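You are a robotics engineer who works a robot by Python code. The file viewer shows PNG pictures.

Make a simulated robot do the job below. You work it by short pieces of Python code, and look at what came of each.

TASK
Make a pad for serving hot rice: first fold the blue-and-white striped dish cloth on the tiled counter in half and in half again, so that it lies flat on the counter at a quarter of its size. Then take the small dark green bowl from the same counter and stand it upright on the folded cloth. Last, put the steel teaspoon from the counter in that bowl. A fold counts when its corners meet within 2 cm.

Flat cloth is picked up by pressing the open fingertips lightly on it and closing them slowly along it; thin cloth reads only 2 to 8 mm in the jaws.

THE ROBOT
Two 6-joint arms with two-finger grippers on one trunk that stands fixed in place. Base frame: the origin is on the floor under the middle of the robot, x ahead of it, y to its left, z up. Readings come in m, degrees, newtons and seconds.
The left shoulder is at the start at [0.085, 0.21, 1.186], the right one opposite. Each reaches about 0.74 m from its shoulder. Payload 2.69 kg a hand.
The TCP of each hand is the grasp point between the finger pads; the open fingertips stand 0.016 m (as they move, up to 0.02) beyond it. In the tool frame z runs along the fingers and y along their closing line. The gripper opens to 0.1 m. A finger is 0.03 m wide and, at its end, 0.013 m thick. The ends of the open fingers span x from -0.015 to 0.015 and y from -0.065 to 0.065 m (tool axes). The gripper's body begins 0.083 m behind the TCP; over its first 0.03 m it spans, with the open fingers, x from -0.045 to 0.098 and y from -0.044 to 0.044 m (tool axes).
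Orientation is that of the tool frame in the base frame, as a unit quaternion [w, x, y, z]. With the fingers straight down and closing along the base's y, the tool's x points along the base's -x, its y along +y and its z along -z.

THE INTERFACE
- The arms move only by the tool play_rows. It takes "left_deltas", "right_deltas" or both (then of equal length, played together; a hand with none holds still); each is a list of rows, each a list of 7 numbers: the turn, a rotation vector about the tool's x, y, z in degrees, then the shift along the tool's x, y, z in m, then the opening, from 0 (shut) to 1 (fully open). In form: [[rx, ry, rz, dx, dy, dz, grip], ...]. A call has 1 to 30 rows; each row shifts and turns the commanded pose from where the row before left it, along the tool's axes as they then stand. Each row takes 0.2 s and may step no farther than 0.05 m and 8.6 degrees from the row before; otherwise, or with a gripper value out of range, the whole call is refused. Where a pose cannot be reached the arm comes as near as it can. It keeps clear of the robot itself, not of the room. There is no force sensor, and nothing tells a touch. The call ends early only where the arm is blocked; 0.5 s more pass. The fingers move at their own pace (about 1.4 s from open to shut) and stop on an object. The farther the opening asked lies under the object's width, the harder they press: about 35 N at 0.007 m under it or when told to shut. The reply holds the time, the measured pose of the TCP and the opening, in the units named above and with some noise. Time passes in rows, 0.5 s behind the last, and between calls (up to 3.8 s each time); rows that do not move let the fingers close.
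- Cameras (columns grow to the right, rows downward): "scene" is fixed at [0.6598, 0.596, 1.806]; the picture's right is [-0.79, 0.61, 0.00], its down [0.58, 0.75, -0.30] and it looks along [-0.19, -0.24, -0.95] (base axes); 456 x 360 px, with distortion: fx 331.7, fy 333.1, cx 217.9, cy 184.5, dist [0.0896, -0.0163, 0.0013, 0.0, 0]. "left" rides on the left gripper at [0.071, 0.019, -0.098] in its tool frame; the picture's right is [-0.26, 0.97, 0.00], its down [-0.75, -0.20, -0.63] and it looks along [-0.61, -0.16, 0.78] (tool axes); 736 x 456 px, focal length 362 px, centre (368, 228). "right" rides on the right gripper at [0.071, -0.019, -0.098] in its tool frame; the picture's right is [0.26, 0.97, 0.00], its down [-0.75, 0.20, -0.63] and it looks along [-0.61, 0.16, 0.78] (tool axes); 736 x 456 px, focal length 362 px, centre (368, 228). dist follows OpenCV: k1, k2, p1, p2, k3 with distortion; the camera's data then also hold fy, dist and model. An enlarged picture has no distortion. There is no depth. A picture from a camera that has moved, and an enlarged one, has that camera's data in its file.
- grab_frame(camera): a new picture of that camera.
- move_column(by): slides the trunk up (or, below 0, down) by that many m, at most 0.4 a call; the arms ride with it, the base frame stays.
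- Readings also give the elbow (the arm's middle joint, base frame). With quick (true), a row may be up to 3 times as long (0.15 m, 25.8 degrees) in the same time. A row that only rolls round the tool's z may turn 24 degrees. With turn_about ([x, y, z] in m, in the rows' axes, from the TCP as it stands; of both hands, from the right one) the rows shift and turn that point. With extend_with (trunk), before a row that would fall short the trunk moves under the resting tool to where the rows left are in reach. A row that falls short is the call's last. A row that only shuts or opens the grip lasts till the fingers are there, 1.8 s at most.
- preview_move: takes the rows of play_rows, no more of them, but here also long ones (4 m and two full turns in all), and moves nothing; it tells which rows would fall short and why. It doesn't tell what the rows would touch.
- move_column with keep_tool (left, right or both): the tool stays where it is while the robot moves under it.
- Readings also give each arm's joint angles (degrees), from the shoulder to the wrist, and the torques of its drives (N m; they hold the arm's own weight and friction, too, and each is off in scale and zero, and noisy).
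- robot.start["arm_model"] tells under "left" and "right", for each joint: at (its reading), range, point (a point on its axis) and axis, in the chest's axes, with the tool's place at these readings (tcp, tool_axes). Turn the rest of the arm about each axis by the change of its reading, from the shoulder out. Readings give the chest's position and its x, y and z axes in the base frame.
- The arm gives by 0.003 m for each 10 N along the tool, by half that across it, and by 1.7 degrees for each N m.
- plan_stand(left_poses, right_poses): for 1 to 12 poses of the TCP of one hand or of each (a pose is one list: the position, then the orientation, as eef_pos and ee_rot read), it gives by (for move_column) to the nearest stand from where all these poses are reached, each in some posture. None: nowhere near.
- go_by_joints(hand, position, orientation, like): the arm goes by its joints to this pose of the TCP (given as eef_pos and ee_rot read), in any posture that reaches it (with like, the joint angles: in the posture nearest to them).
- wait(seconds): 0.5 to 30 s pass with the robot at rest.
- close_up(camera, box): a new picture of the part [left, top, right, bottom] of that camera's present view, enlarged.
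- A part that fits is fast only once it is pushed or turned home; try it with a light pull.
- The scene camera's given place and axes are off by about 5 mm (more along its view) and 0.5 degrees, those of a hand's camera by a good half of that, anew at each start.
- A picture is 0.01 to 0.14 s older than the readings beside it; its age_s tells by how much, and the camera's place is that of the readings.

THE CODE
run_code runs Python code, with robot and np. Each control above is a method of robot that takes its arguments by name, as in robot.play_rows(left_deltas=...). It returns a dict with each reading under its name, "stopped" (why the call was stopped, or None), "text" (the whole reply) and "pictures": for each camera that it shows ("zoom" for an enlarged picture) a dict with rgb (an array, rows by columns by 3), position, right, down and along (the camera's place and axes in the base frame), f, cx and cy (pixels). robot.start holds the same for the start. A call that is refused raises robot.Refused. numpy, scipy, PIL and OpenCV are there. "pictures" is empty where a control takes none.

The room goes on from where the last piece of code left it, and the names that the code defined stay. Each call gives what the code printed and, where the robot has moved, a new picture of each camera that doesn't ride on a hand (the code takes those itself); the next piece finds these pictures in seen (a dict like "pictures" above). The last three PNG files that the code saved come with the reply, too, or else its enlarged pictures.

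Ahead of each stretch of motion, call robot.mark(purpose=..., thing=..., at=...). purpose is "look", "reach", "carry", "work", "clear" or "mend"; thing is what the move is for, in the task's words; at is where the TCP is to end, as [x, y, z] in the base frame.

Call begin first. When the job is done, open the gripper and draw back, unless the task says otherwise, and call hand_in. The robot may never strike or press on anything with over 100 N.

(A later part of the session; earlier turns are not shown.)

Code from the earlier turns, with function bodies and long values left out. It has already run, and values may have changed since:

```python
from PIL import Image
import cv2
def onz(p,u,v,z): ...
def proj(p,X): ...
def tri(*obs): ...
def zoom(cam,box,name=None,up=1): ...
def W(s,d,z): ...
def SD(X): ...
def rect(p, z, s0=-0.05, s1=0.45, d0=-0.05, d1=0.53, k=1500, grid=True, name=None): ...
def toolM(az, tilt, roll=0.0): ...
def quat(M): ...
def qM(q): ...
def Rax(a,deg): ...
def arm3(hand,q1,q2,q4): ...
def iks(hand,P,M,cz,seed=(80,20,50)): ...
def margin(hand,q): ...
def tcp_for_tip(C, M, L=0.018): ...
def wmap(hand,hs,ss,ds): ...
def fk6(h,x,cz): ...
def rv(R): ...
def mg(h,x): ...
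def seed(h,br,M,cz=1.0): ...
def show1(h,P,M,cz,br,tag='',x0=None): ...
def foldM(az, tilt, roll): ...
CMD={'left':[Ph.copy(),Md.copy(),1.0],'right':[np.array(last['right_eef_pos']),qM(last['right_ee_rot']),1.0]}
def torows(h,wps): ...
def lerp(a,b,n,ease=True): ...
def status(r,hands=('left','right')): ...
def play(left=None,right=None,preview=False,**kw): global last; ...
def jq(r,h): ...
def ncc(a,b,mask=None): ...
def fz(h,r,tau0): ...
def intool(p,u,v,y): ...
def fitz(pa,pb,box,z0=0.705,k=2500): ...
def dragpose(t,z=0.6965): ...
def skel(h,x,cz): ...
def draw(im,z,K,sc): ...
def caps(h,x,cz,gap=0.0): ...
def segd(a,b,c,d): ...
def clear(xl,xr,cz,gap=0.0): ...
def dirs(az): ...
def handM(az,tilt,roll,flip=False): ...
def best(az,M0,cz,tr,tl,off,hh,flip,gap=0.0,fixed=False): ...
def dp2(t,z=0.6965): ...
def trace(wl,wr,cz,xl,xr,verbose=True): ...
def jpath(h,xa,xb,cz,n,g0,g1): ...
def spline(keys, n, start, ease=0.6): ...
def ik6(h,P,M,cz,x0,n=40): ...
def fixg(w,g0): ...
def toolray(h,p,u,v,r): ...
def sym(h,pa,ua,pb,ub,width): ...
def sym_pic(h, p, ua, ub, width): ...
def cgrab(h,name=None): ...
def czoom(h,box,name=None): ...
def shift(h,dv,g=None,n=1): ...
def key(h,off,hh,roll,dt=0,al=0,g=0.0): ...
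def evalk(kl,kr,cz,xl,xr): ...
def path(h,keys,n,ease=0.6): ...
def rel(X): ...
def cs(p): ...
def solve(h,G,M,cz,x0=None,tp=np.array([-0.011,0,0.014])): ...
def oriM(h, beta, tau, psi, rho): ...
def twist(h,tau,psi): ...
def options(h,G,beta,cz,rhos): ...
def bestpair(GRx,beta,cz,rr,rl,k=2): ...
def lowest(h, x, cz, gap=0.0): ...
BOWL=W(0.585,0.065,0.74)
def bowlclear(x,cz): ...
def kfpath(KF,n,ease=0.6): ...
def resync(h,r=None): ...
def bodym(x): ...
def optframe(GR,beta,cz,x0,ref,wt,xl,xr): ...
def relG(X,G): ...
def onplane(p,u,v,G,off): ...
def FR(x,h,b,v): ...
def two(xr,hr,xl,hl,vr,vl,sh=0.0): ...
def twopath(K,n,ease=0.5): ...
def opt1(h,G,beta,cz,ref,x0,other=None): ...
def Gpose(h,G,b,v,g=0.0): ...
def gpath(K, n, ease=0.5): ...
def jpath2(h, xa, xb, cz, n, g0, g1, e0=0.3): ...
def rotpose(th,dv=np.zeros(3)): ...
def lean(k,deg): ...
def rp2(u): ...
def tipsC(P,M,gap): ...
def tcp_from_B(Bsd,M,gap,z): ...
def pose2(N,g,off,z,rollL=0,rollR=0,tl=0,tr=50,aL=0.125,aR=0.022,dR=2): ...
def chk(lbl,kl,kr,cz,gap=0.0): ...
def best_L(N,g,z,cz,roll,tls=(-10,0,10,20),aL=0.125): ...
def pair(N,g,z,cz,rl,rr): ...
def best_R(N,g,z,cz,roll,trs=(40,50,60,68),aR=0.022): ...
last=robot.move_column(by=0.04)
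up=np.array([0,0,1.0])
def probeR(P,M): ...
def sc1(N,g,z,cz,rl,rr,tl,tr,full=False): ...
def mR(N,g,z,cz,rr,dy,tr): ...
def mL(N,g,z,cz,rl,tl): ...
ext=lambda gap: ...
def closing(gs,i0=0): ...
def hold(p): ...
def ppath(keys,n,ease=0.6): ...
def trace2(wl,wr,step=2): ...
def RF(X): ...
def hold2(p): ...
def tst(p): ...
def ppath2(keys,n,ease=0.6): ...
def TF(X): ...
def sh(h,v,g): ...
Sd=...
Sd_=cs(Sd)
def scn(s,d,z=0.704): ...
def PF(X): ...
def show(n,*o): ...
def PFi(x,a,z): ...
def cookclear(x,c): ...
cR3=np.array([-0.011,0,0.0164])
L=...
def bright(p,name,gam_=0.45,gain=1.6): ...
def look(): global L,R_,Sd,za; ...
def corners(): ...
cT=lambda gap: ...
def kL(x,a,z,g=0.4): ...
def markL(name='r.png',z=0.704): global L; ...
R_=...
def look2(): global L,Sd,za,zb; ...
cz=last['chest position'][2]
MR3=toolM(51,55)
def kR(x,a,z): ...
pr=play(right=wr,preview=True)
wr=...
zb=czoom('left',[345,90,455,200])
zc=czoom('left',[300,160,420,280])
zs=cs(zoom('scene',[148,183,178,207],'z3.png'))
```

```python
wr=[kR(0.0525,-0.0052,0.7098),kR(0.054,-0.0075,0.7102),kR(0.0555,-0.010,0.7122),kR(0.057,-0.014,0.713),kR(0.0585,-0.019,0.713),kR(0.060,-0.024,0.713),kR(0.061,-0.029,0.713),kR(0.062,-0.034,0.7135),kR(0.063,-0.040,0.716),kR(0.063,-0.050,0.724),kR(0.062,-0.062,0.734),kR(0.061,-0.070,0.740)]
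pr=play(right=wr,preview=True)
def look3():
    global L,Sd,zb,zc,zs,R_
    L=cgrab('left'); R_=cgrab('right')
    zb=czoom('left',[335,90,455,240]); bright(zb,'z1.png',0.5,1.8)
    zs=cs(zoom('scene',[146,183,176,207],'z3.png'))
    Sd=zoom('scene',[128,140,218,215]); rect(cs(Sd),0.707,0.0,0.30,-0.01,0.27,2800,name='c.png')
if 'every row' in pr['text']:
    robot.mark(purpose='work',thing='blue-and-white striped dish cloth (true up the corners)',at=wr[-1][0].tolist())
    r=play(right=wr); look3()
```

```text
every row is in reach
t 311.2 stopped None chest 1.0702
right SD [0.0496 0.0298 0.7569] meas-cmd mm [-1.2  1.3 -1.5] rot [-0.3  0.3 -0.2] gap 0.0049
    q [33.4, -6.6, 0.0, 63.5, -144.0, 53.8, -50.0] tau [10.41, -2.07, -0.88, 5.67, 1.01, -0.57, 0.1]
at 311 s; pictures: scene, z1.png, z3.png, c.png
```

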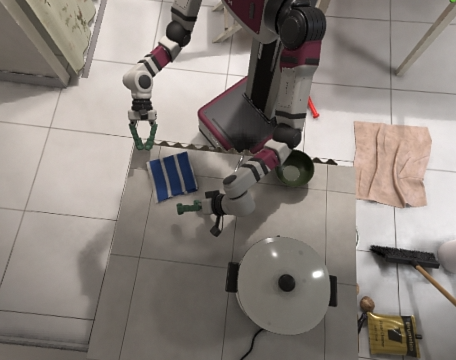

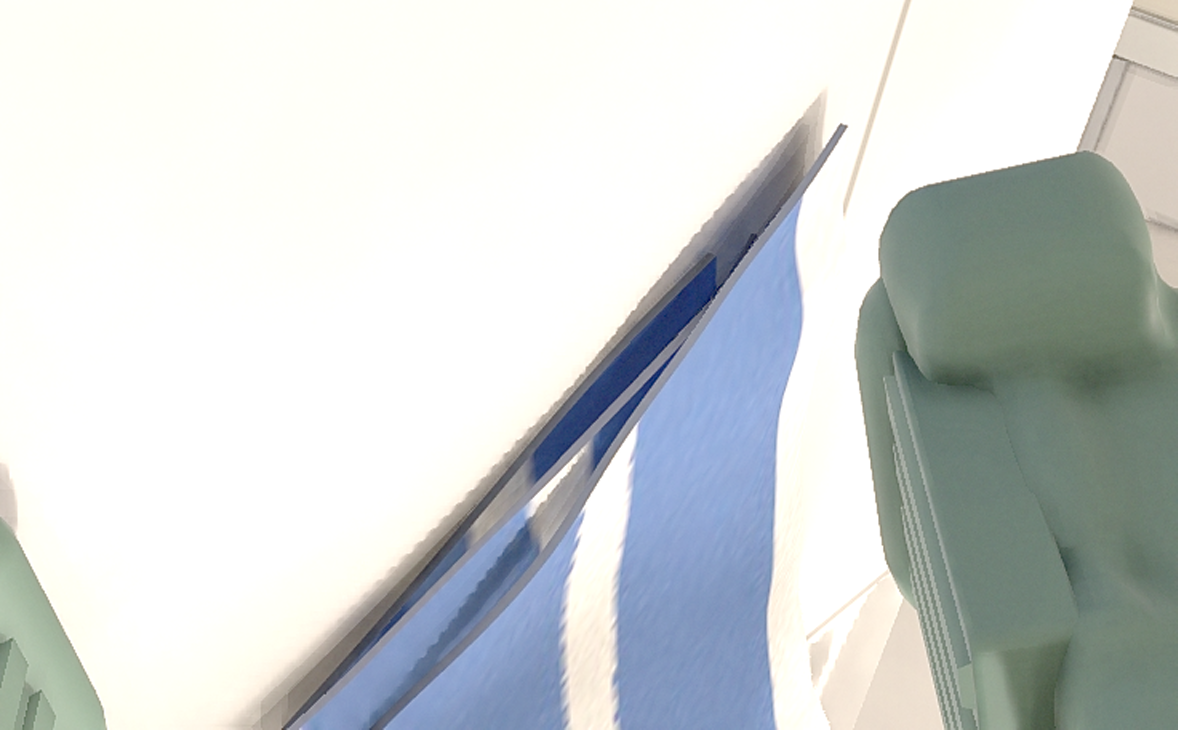

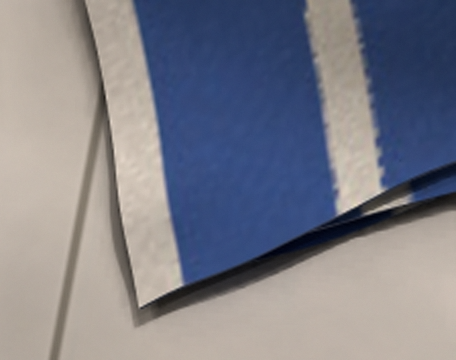

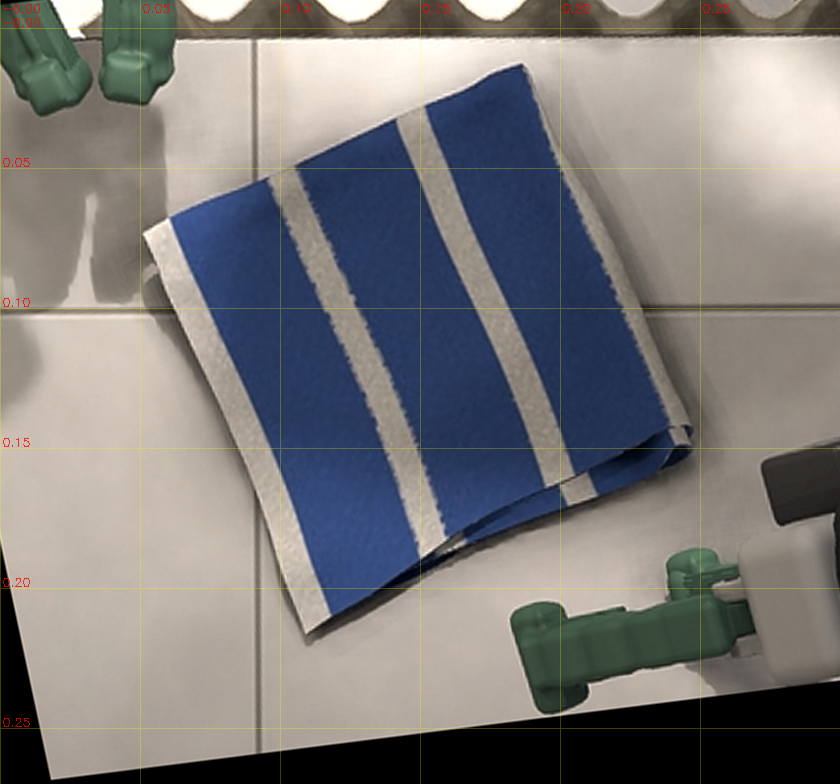

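```python
zc=czoom('left',[395,105,445,165]); bright(zc,'z2.png',0.45,2.5)
show('A',(zb,845/1.6,126/1.6),(zs,139,307))
for nm,p,uv,zz in (('D',zb,(712,254),(0.700,)),('tip',zb,(753,236),(0.703,0.706)),('D stripe out',zb,(531,460),(0.7013,)),('D stripe in',zb,(467,541),(0.7013,)),('B stripe out',zb,(593,440),(0.707,)),('B stripe in',zb,(527,503),(0.707,)),('B edge',zb,(682,342),(0.706,)),('A stripe out',zb,(637,425),(0.712,)),('A stripe in',zb,(583,512),(0.713,))):
    print(nm,[PF(onz(p,uv[0]/1.6,uv[1]/1.6,z)) for z in zz])
zr=czoom('right',[0,0,440,200],'z3.png')
```

```text
A SD [0.1088 0.2172 0.706 ] PF [0.0068 0.1122 0.706 ] [0.0011, 0.0011]
D [array([0.0278, 0.1088, 0.7   ])]
tip [array([0.023 , 0.1087, 0.703 ]), array([0.0265, 0.1149, 0.706 ])]
D stripe out [array([0.0665, 0.1162, 0.7013])]
D stripe in [array([0.0793, 0.1164, 0.7013])]
B stripe out [array([0.0611, 0.1177, 0.707 ])]
B stripe in [array([0.0732, 0.1214, 0.707 ])]
B edge [array([0.0424, 0.1126, 0.706 ])]
A stripe out [array([0.0583, 0.1212, 0.712 ])]
A stripe in [array([0.0705, 0.1207, 0.713 ])]
at 311 s; pictures: z2.png, z3.png
```

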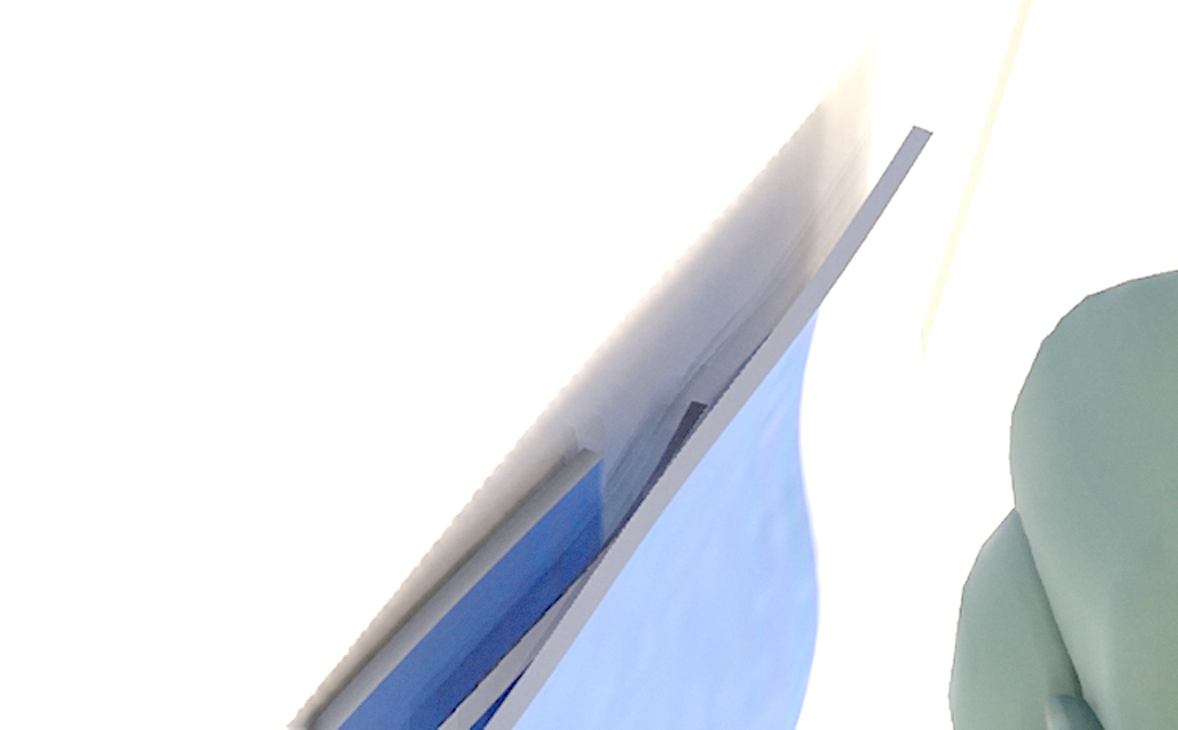

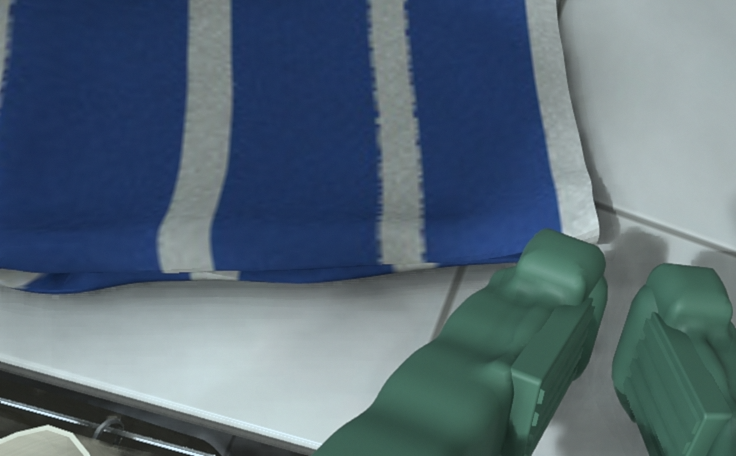

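```python
p0=robot.start['pictures']['scene']
rect(cs(p0),0.7015,-0.03,0.48,-0.03,0.55,1400,name='z1.png')
Sd=zoom('scene',[134,143,204,210]); rect(cs(Sd),0.709,0.02,0.28,-0.01,0.24,3600,name='c.png')
zr=czoom('right',[200,0,420,140],'z2.png')
```

```text
at 311 s; pictures: z1.png, c.png, z2.png
```

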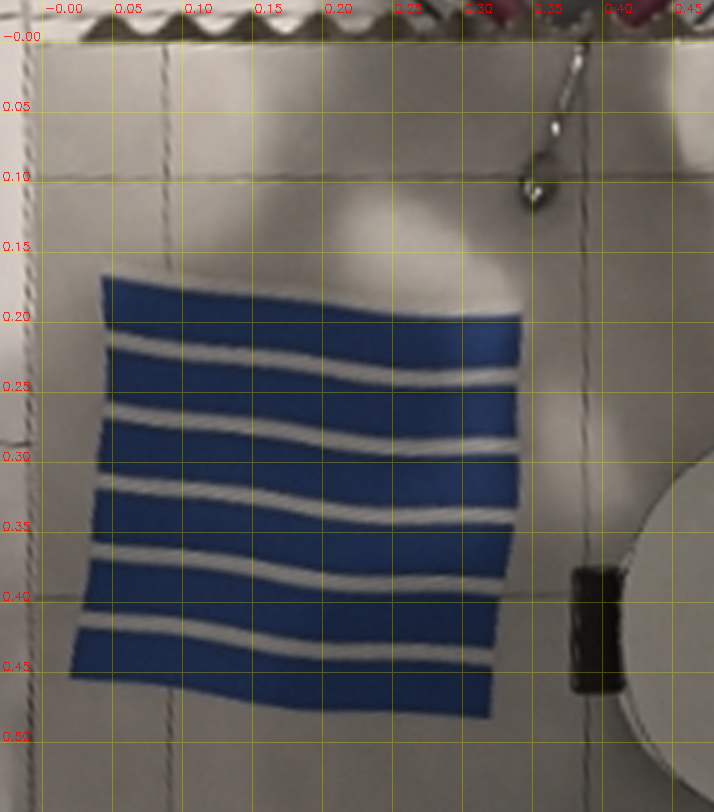

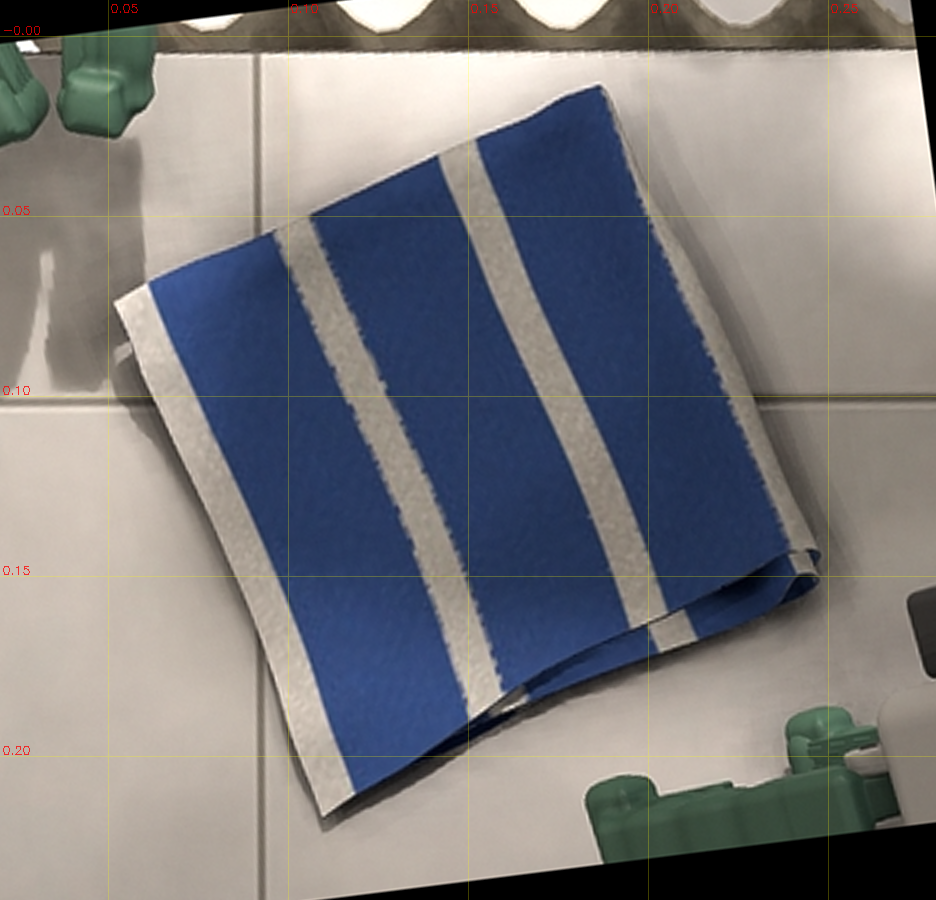

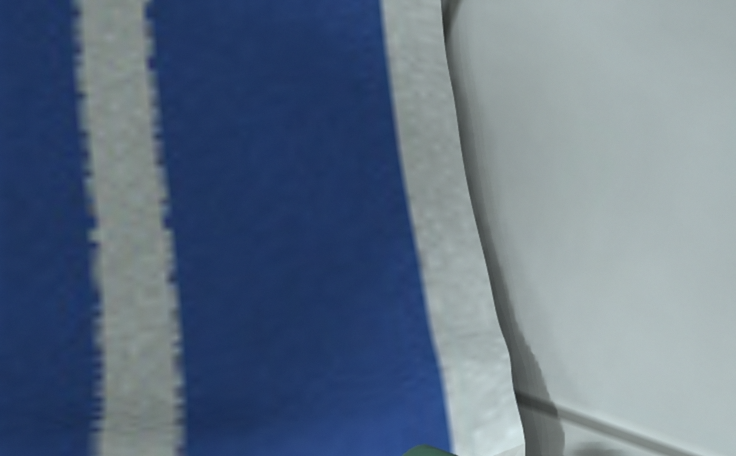

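```python
L=cgrab('left','l.png'); R_=cgrab('right','rr.png')
zl=czoom('left',[300,310,420,400],'z1.png'); zs=cs(zoom('scene',[172,142,202,166],'z3.png'))
resync('right'); xr0=jq(last,'right')
for az in (88,94,100):
    o=[]
    for tr in (45,52):
        M=toolM(az,tr); x,e,_=ik6('right',W(0.19,0.022,0.711)-M@cR3,M,cz,xr0,80); o.append((x.round(0).astype(int).tolist(),round(e,3),round(bodym(x),1)))
    print(az,o)
```

```text
88 [([39, -15, 52, -146, 74, -74], np.float64(0.0), np.float64(-3.0)), ([37, -14, 50, -137, 71, -80], np.float64(0.0), np.float64(-2.4))]
94 [([44, -14, 44, -141, 74, -80], np.float64(0.0), np.float64(-0.1)), ([42, -13, 41, -133, 72, -87], np.float64(0.0), np.float64(0.7))]
100 [([50, -13, 34, -137, 74, -88], np.float64(0.0), np.float64(2.9)), ([49, -11, 30, -128, 72, -95], np.float64(0.0), np.float64(4.0))]
at 311 s; pictures: rr.png, z1.png, z3.png
```

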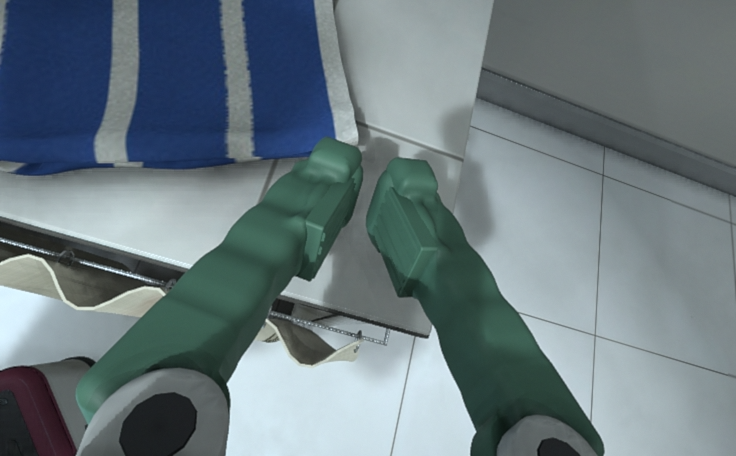

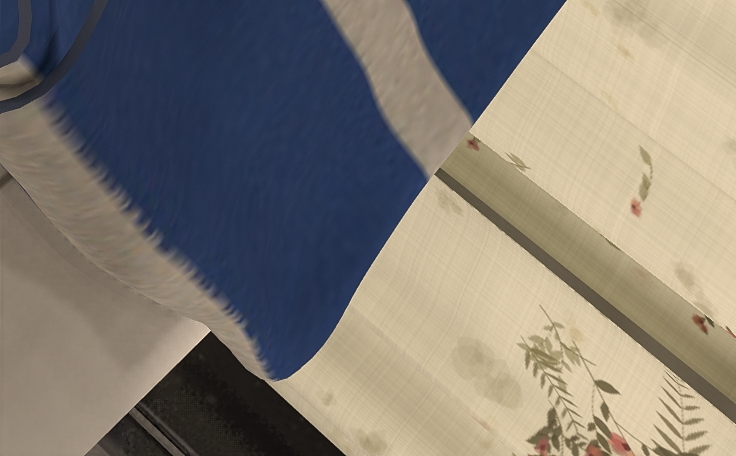

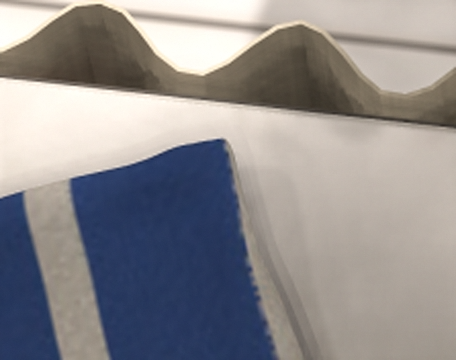

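```python
show('N',(zl,283,379),(zs,222,140))
MR4=toolM(96,50)
def kN(s,d,z): return (W(s,d,z)-MR4@cR3,MR4,0.05)
wr=spline([(W(0.115,0.035,0.752)-toolM(76,52)@cR3,toolM(76,52),0.05),kN(0.176,0.039,0.734)],10,CMD['right'],0.5)
xr=jq(last,'right'); xl=jq(last,'left'); o=[]
for k in wr:
    xr,e,_=ik6('right',k[0],k[1],cz,xr,60); o.append((-e,bodym(xr),clear(xl,xr,cz,0.06)[0]))
o=np.min(o,axis=0); print(o)
pr=play(right=wr,preview=True)
if 'every row' in pr['text'] and o[2]>0.03:
    robot.mark(purpose='reach',thing='blue-and-white striped dish cloth (true up the corners)',at=wr[-1][0].tolist())
    r=play(right=wr); print(SD(np.array(r['right_eef_pos'])+qM(r['right_ee_rot'])@cR3)); R_=cgrab('right','rr.png'); L=cgrab('left','l.png')
```

```text
N SD [0.189  0.0188 0.7211] PF [ 0.1863 -0.0043  0.7211] [0.0007, 0.0007]
[-0.      3.9809  0.15  ]
every row is in reach
t 313.5 stopped None chest 1.0702
right SD [0.1693 0.0345 0.7532] meas-cmd mm [ 1.  -2.5  0.2] rot [0.2 0.2 0.3] gap 0.0049
    q [51.8, -10.5, 0.0, 31.3, -129.5, 71.8, -87.6] tau [11.77, -1.98, -0.82, 5.05, 1.2, -0.16, 0.06]
[0.1737 0.0379 0.7343]
at 313 s; pictures: scene, rr.png, l.png
```

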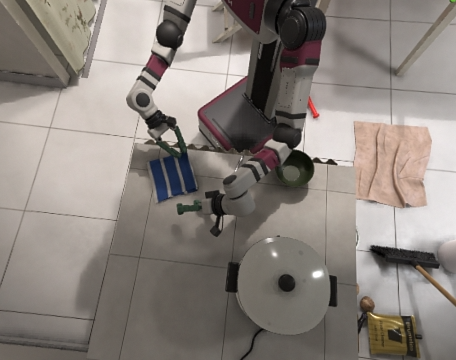

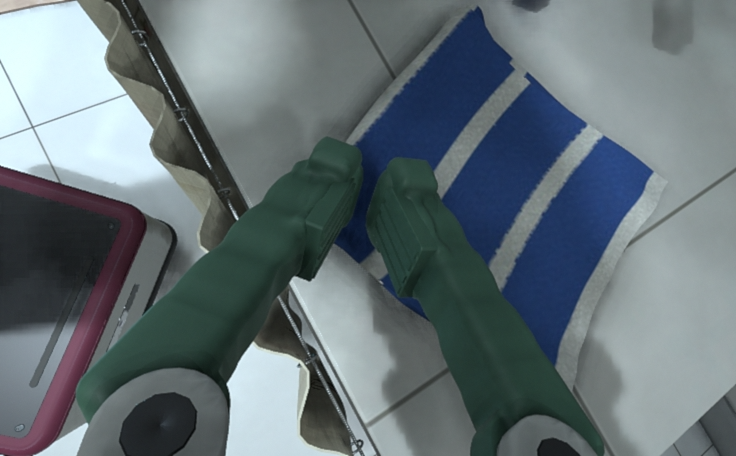

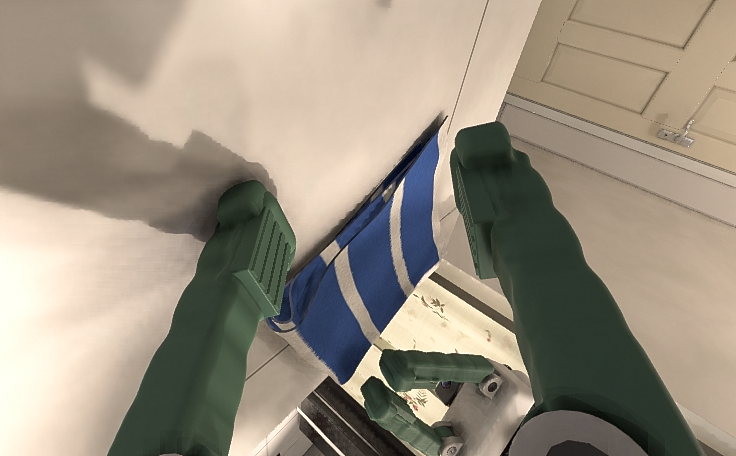

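```python
def kN2(t,z): return kN(0.179+0.68*t,0.038-0.73*t,z)
wr=[kN2(-0.002,0.724),kN2(-0.001,0.716),kN2(0,0.7115),kN2(0.002,0.7105),kN2(0.005,0.7105),kN2(0.008,0.7105),kN2(0.010,0.7105)]
pr=play(right=wr,preview=True)
def look4():
    global L,Sd,zb,zc,zs,R_
    L=cgrab('left'); R_=cgrab('right')
    zb=czoom('left',[335,90,455,240]); bright(zb,'z1.png',0.5,1.8)
    zs=cs(zoom('scene',[146,183,176,207]))
    Sd=zoom('scene',[134,138,210,210]); rect(cs(Sd),0.709,0.02,0.28,-0.01,0.24,3600,name='c.png')
if 'every row' in pr['text']:
    robot.mark(purpose='work',thing='blue-and-white striped dish cloth (true up the corners)',at=wr[-1][0].tolist())
    r=play(right=wr); print(SD(np.array(r['right_eef_pos'])+qM(r['right_ee_rot'])@cR3)); look4()
```

```text
every row is in reach
t 315.1 stopped None chest 1.0702
right SD [0.1807 0.0252 0.7296] meas-cmd mm [-0.9 -2.   0.1] rot [0.  0.3 0.4] gap 0.0049
    q [48.5, -11.8, 0.0, 31.0, -130.7, 69.4, -90.0] tau [11.25, -2.63, -0.97, 5.1, 1.08, 0.0, 0.09]
[0.1851 0.0286 0.7107]
at 315 s; pictures: scene, z1.png, c.png
```

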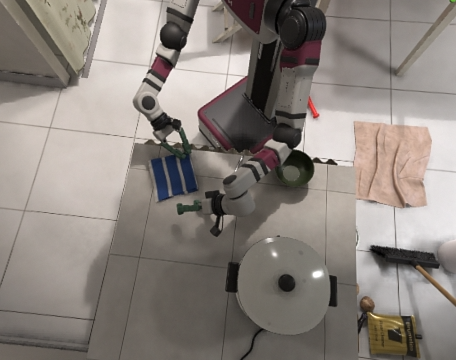

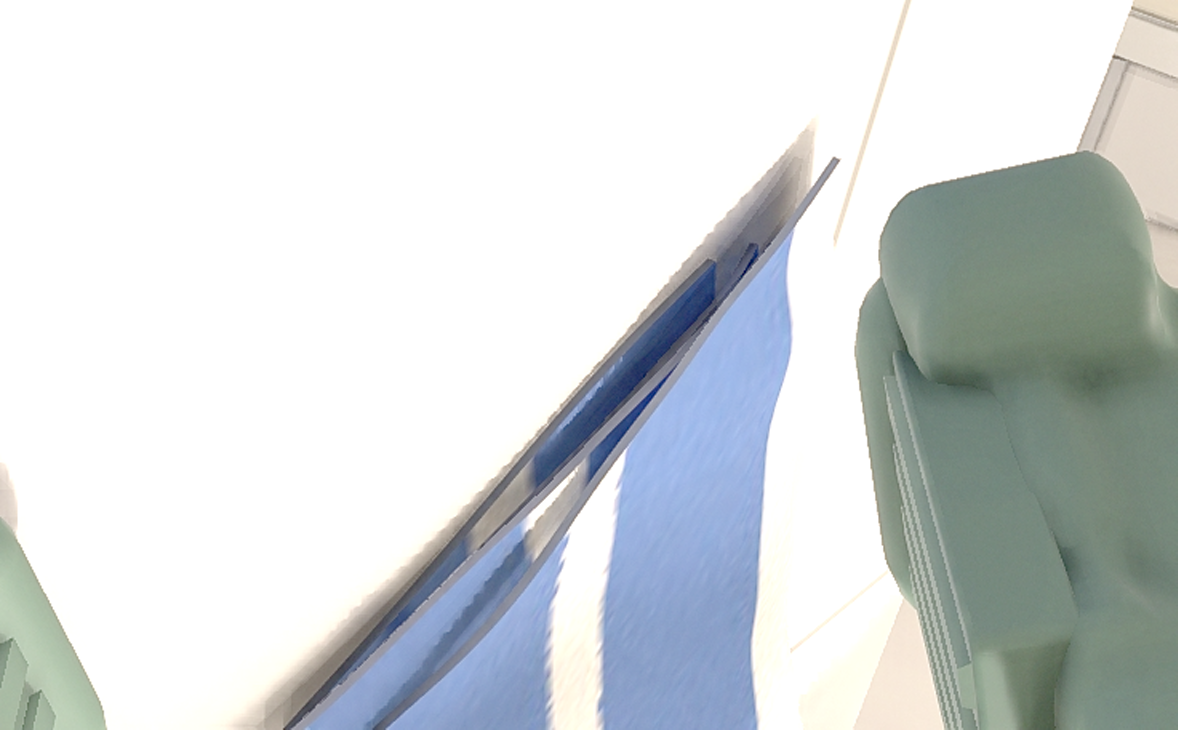

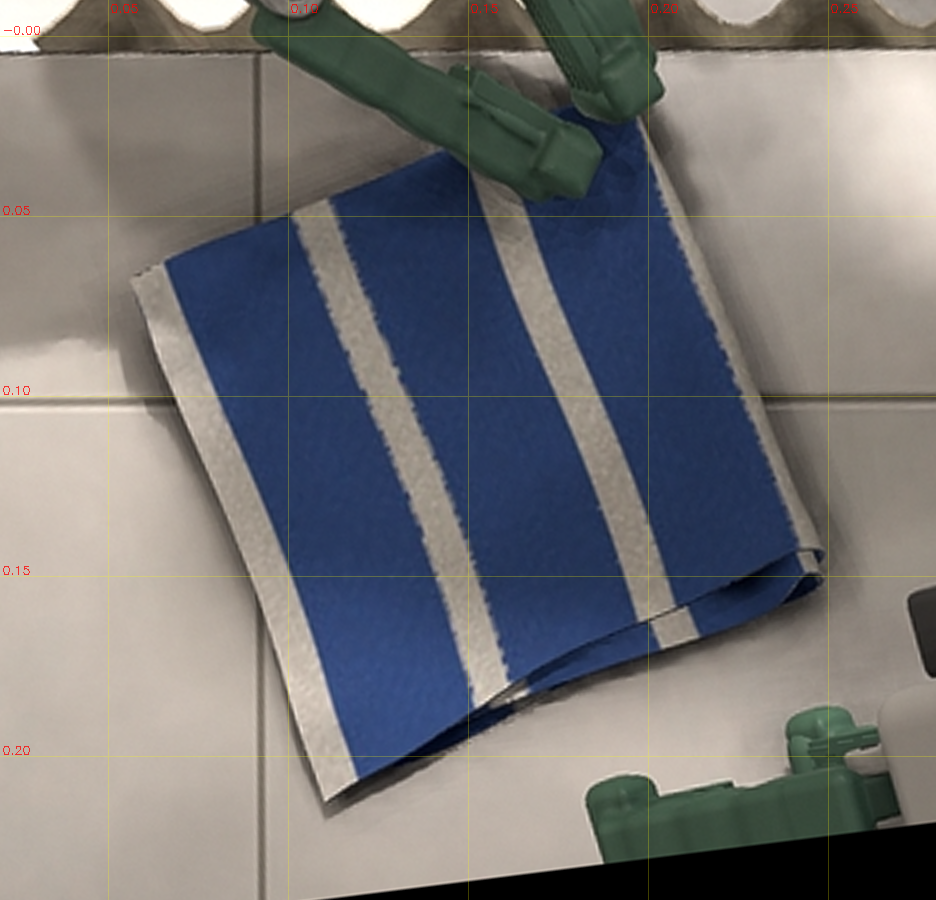

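```python
def meas(Apx,Dpx,Cpx,Asc):
    XA,e=tri((zb,Apx[0]/1.6,Apx[1]/1.6),(Sd_,*proj(Sd_,W(Asc[0]/3600+0.02,Asc[1]/3600-0.01,0.709))))
    XD=onz(zb,Dpx[0]/1.6,Dpx[1]/1.6,0.7007); XC=onz(zb,Cpx[0]/1.6,Cpx[1]/1.6,0.7035)
    print('A',PF(XA),e,'D',PF(XD),'C',PF(XC),'A-D',np.linalg.norm(XA-XD).round(4),'A-C',np.linalg.norm(XA-XC).round(4))
Sd_=cs(Sd); meas((838,158),(712,261),(754,244),(326,801))
zc=czoom('left',[395,105,445,165]); bright(zc,'z2.png',0.45,2.5)
zr=czoom('right',[240,100,480,330],'z3.png')
```

```text
A [0.0096 0.1091 0.7051] [0.0016, 0.0016] D [0.0305 0.1126 0.7007] C [0.0254 0.1116 0.7035] A-D 0.0217 A-C 0.0161
at 315 s; pictures: z2.png, z3.png
```

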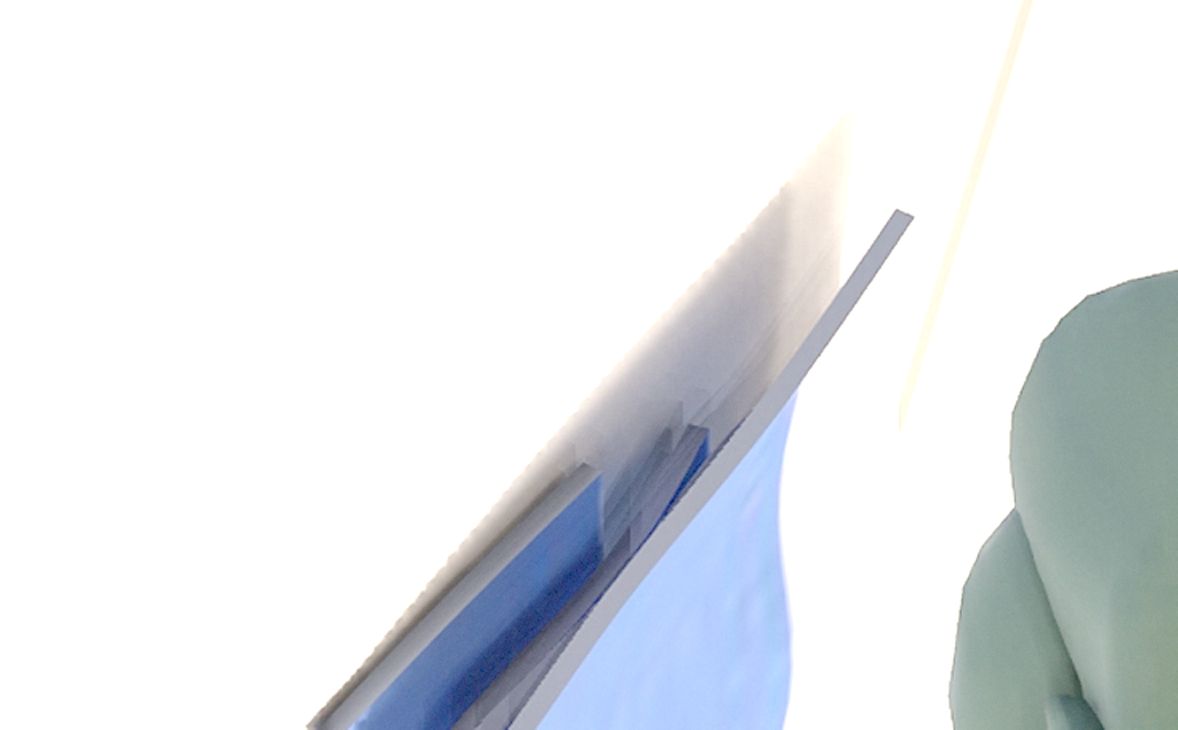

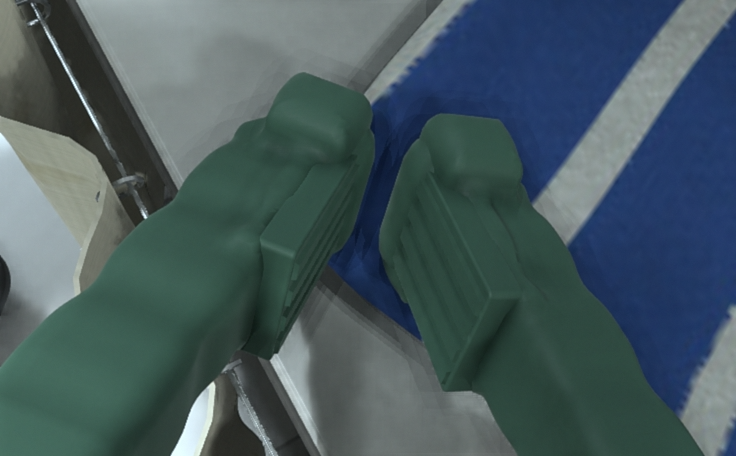

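```python
for nm,uv,z in (('B stripe out',(587,457),0.707),('B stripe in',(524,521),0.707),('B edge',(690,340),0.706),('A',(838,158),0.706),('D str out',(531,462),0.7013),('D str in',(467,543),0.7013)):
    print(nm,PF(onz(zb,uv[0]/1.6,uv[1]/1.6,z)))
resync('left'); xl0=jq(last,'left'); xr=jq(last,'right')
ML5=toolM(66,-8); cL5=np.array([0.010,0,0.0164])
def kE(s,d,z): return (W(s,d,z)-ML5@cL5,ML5,0.05)
kh=kE(0.2155,0.141,0.732)
mid=lerp(tuple(CMD['left']),kh,2,False)[0]
wl=spline([(mid[0]+up*0.012,mid[1],0.3),kh],10,CMD['left'],0.5)
x=xl0; o=[]
for i,k in enumerate(wl+[kE(0.216,0.14,0.706),kE(0.26,0.13,0.712),kE(0.27,0.13,0.735)]):
    x,e,_=ik6('left',k[0],k[1],cz,x,60); o.append((-e,mg('left',x),bodym(x),cookclear(x,cz),bowlclear(x,cz),clear(x,xr,cz,0.03)[0]))
print(np.array(o)[[4,9,10,11,12]].round(3)); o=np.min(o,axis=0); print(o.round(3))
pr=play(left=wl,preview=True)
```

```text
B stripe out [0.0643 0.12   0.707 ]
B stripe in [0.0759 0.123  0.707 ]
B edge [0.0426 0.1148 0.706 ]
A [0.01   0.1125 0.706 ]
D str out [0.068  0.1195 0.7013]
D str in [0.0807 0.1199 0.7013]
[[-0.    19.773 39.566  0.123  0.072  0.115]
 [-0.     0.449 28.409  0.187  0.15   0.069]
 [-0.     5.182 26.961  0.187  0.148  0.061]
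 [-0.    -2.311 27.934  0.17   0.106  0.077]
 [-0.    -7.097 30.338  0.165  0.097  0.086]]
[-0.    -7.097 26.961  0.072  0.044  0.061]
every row is in reach
at 315 s; pictures: scene
```

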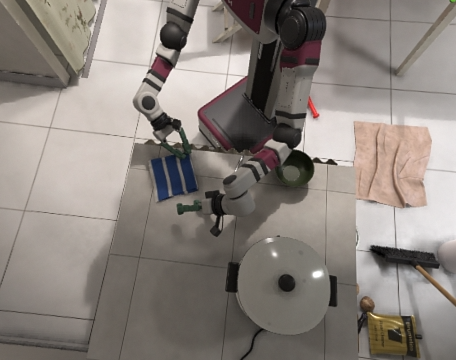

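```python
ML5=foldM(66,-8,-12); cL5=np.array([0.010,-0.007,0.0164])
kh=kE(0.2185,0.140,0.730)
mid=lerp(tuple(CMD['left']),kh,2,False)[0]
wl=spline([(mid[0]+up*0.012,mid[1],0.3),kh],10,CMD['left'],0.5)
x=xl0; o=[]
for i,k in enumerate(wl+[kE(0.219,0.14,0.706),kE(0.26,0.13,0.712),kE(0.27,0.13,0.725)]):
    x,e,_=ik6('left',k[0],k[1],cz,x,60); o.append((-e,mg('left',x),bodym(x),cookclear(x,cz),bowlclear(x,cz),clear(x,xr,cz,0.03)[0]))
print(np.array(o)[[9,10,11,12]].round(3)); o=np.min(o,axis=0); print(o.round(3))
pr=play(left=wl,preview=True)
if 'every row' in pr['text'] and o[5]>0.03 and o[1]>2:
    robot.mark(purpose='reach',thing='blue-and-white striped dish cloth (true up the corners)',at=wl[-1][0].tolist())
    r=play(left=wl); X=np.array(r['left_eef_pos'])+qM(r['left_ee_rot'])@cL5; print(SD(X))
    L=cgrab('left','l.png'); im=rect(L,0.710,0.08,0.30,0.06,0.24,4000); s,d,_=SD(X); cv2.circle(im,(int((s-0.08)*4000),int((d-0.06)*4000)),8,(255,0,0),2); Image.fromarray(im).save('r.png')
```

```text
[[-0.     6.089 28.154  0.181  0.109  0.07 ]
 [-0.    10.25  26.626  0.18   0.108  0.067]
 [-0.     5.607 28.687  0.167  0.074  0.076]
 [-0.     3.315 30.834  0.163  0.065  0.084]]
[-0.     3.315 26.626  0.072  0.043  0.067]
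every row is in reach
t 318.2 stopped None chest 1.0697
left SD [0.2144 0.1345 0.7482] meas-cmd mm [-0.8  1.5 -0.5] rot [ 0.3 -0.3 -0. ] gap 0.0104
    q [35.7, 16.9, 0.0, 84.6, 30.9, -109.1, -100.3] tau [13.17, 3.86, 0.33, 4.15, -0.57, 0.32, -0.05]
[0.2202 0.1404 0.7295]
at 318 s; pictures: scene, l.png, r.png
```

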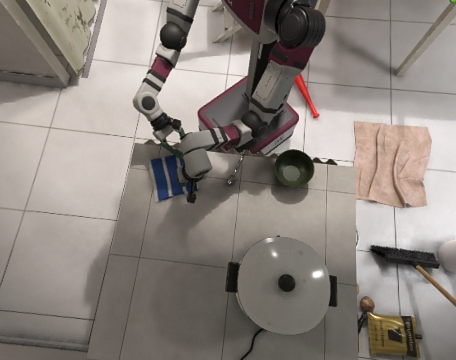

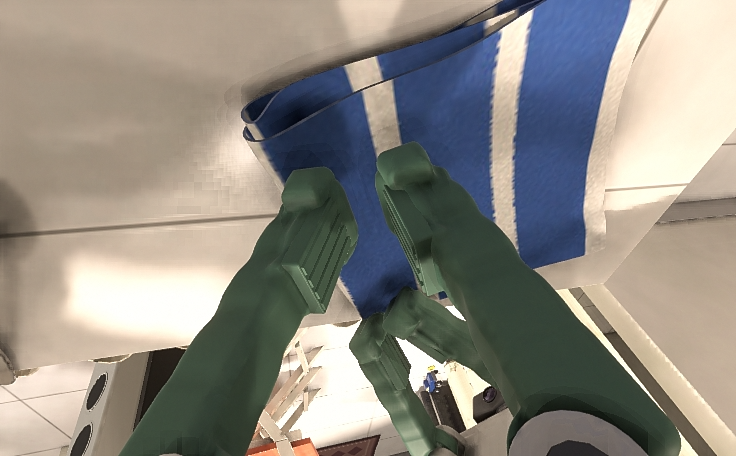

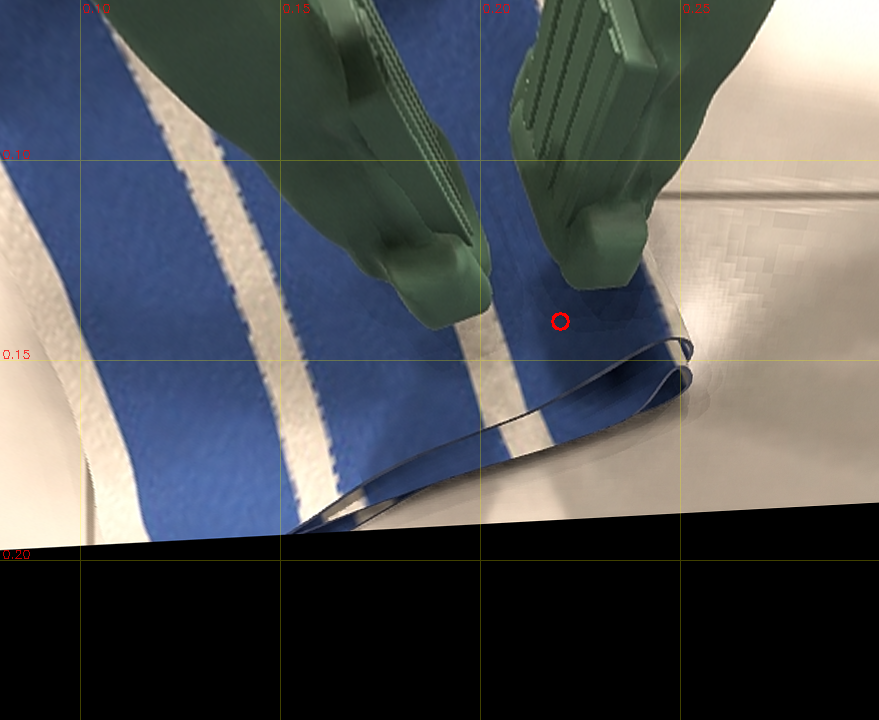

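```python
def kE2(t,z): return kE(0.2215+0.98*t,0.142-0.2*t,z)
wl=[kE2(-0.001,0.720),kE2(0,0.7125),kE2(0.001,0.7095),kE2(0.004,0.7088),kE2(0.007,0.7088),kE2(0.010,0.7088),kE2(0.012,0.7088)]
pr=play(left=wl,preview=True)
def look5():
    global L,Sd,Sd_,zb,R_
    L=cgrab('left'); R_=cgrab('right')
    zb=czoom('left',[230,0,640,200],'z1.png')
    Sd=zoom('scene',[134,138,210,210]); Sd_=cs(Sd); rect(Sd_,0.709,0.02,0.28,-0.01,0.24,3600,name='c.png')
if 'every row' in pr['text']:
    robot.mark(purpose='work',thing='blue-and-white striped dish cloth (true up the corners)',at=wl[-1][0].tolist())
    r=play(left=wl); print(SD(np.array(r['left_eef_pos'])+qM(r['left_ee_rot'])@cL5)); look5()
```

```text
every row is in reach
t 320.0 stopped None chest 1.0697
left SD [0.2286 0.1343 0.7272] meas-cmd mm [-0.3  1.2 -0.3] rot [ 0.3 -0.3 -0. ] gap 0.0048
    q [32.6, 17.4, 0.0, 84.6, 30.9, -106.4, -102.0] tau [11.73, 4.32, 0.32, 4.42, -0.44, 0.2, 0.0]
[0.2344 0.1401 0.7085]
at 320 s; pictures: scene, z1.png, c.png
```

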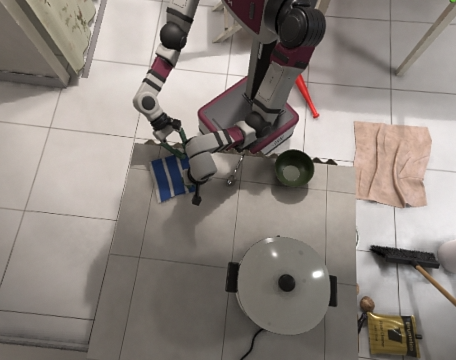

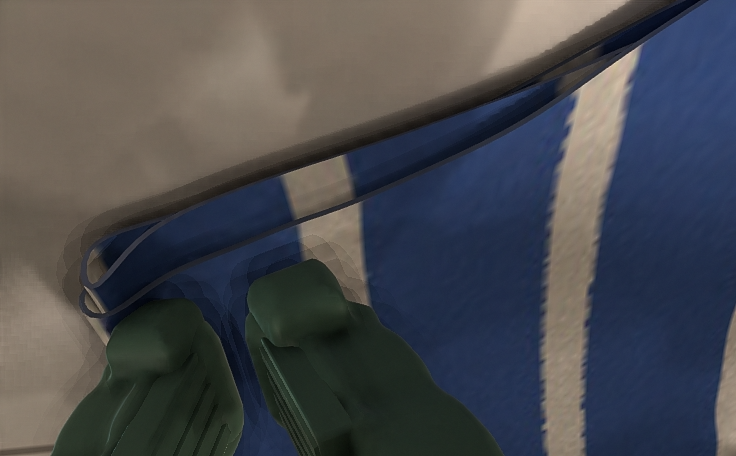

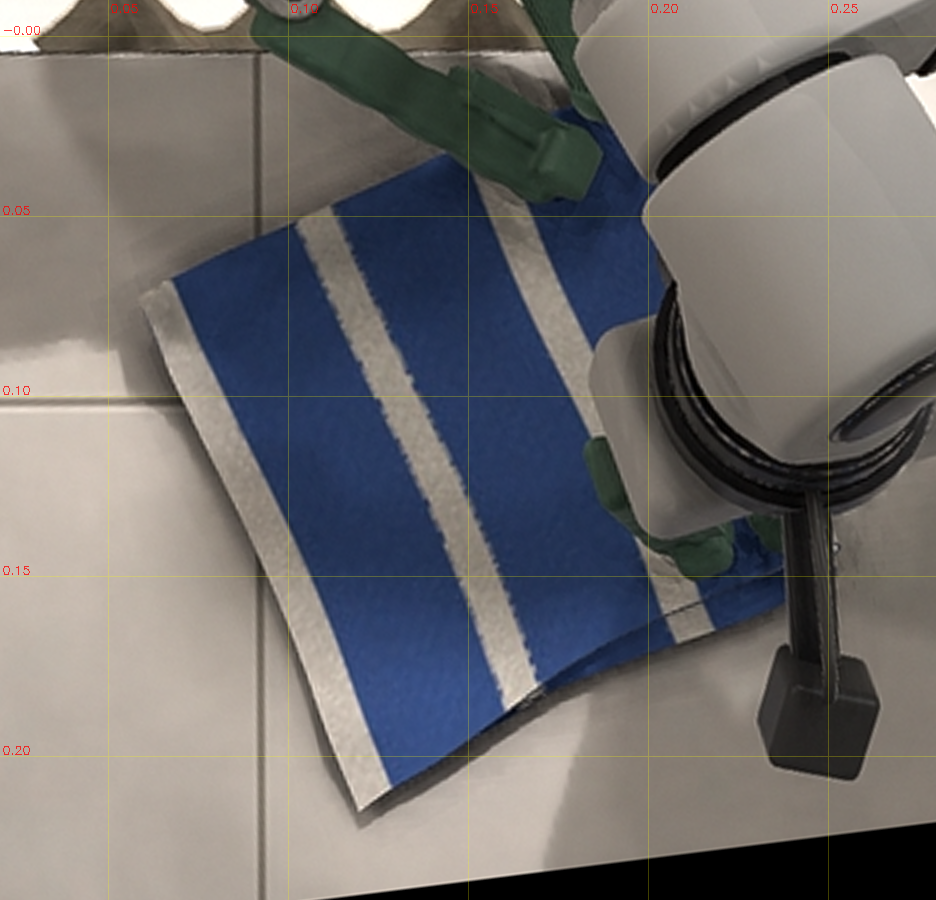

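```python
zc=czoom('left',[500,0,620,74]); bright(zc,'z1.png',0.5,2.2)
zs=cs(zoom('scene',[156,186,180,205],'z3.png'))
```

```text
at 320 s; pictures: z1.png, z3.png
```

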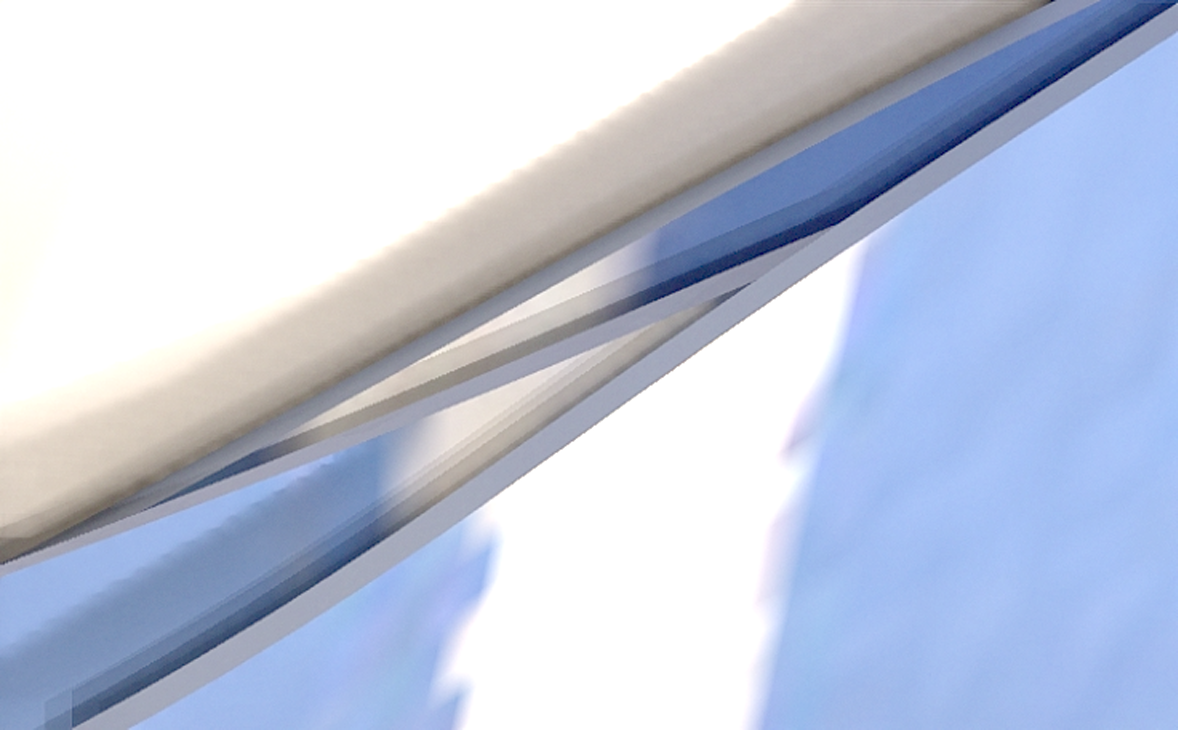

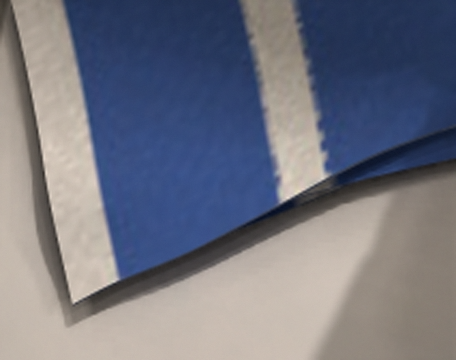

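```python
aP,nP=dirs(69.5); N_=W(0.19,0.016,0)
def PP(X): v=np.array(X)-N_; return np.array([v@nP,v@aP,X[2]]).round(4)
for nm,l,s_ in (('A out',(865,243),(280,204)),('A in',(480,512),(330,176)),('D out',(655,232),(297,204)),('D in',(290,440),(339,187))):
    X,e=tri((zc,l[0]/1.6,l[1]/1.6),(zs,*s_)); print(nm,PP(X),e)
for nm,l,z in (('D out',(655,232),0.7013),('D in',(290,440),0.7013),('B in',(420,422),0.707),('B edge',(745,283),0.707),('D edge',(1095,2),0.7013)): print(nm,PP(onz(zc,l[0]/1.6,l[1]/1.6,z)))
print('A corner',PP(onz(zs,72,303,0.706)),'D out sc',PP(onz(zs,297,204,0.7013)),'D in sc',PP(onz(zs,339,187,0.7013)))
```

```text
A out [-0.0985  0.1458  0.7091] [0.0017, 0.0017]
A in [-0.0866  0.1424  0.7084] [0.0015, 0.0015]
D out [-0.0954  0.1454  0.7034] [0.0021, 0.0021]
D in [-0.0857  0.1423  0.699 ] [0.0013, 0.0013]
D out [-0.0972  0.1464  0.7013]
D in [-0.0847  0.1449  0.7013]
B in [-0.0858  0.1468  0.707 ]
B edge [-0.0964  0.1468  0.707 ]
D edge [-0.1118  0.1476  0.7013]
A corner [-0.1468  0.1512  0.706 ] D out sc [-0.0948  0.1428  0.7013] D in sc [-0.0851  0.1418  0.7013]
at 320 s; pictures: none, as the robot has not moved
```

```python
zbw=cs(zoom('scene',[264,142,324,194],'z1.png')); zsp=cs(zoom('scene',[212,146,262,194],'z2.png'))
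print(BOWL,SD(BOWL), SD(zbw['position']))
```

```text
[0.2183 0.4696 0.74  ] [0.585 0.065 0.74 ] [0.3572 0.4715 1.806 ]
at 320 s; pictures: z1.png, z2.png
```

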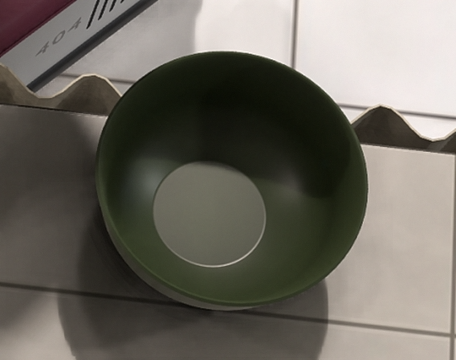

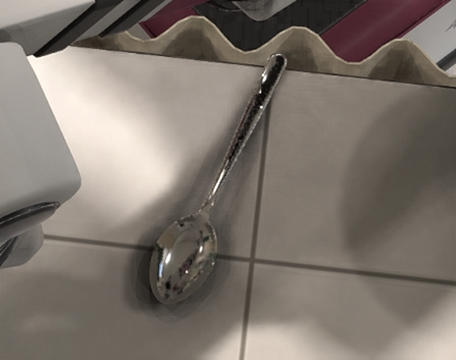

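```python
def fitc(p,pts,z):
    X=np.array([SD(onz(p,u,v,z))[:2] for u,v in pts]); A=np.c_[2*X,np.ones(len(X))]; s=np.linalg.lstsq(A,(X**2).sum(1),rcond=None)[0]
    r=np.sqrt(s[2]+s[0]**2+s[1]**2); return s[:2].round(4),round(r,4),np.abs(np.linalg.norm(X-s[:2],axis=1)-r).max().round(4)
rim=[(96,163),(120,97),(160,65),(220,51),(280,62),(330,97),(358,140),(368,190),(358,235),(325,278),(280,298),(230,305),(180,293),(135,258),(105,210)]
bot=[(153,212),(209,162),(266,216),(210,267),(169,176),(250,177),(249,252),(170,251)]
print('bottom',fitc(zbw,bot,0.705))
for z in (0.74,0.75,0.76,0.77): print(z,fitc(zbw,rim,z))
for nm,uv,z in (('tip',(163,303),0.707),('bowl c',(183,259),0.705),('neck',(209,205),0.708),('mid',(243,135),0.709),('end',(281,55),0.708),('l',(149,265),0.707),('r',(217,250),0.707)): print(nm,SD(onz(zsp,*uv,z)))
```

```text
bottom (array([0.5628, 0.0474]), np.float64(0.0285), np.float64(0.001))
0.74 (array([0.5661, 0.0395]), np.float64(0.0668), np.float64(0.0008))
0.75 (array([0.5641, 0.0436]), np.float64(0.0662), np.float64(0.0008))
0.76 (array([0.5622, 0.0476]), np.float64(0.0656), np.float64(0.0008))
0.77 (array([0.5602, 0.0517]), np.float64(0.0649), np.float64(0.0007))
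tip [0.35  0.125 0.707]
bowl c [0.3568 0.1019 0.705 ]
neck [0.3658 0.075  0.708 ]
mid [0.3778 0.0386 0.709 ]
end [ 0.3914 -0.0046  0.708 ]
l [0.3415 0.1074 0.707 ]
r [0.3719 0.0962 0.707 ]
at 320 s; pictures: none, as the robot has not moved
```

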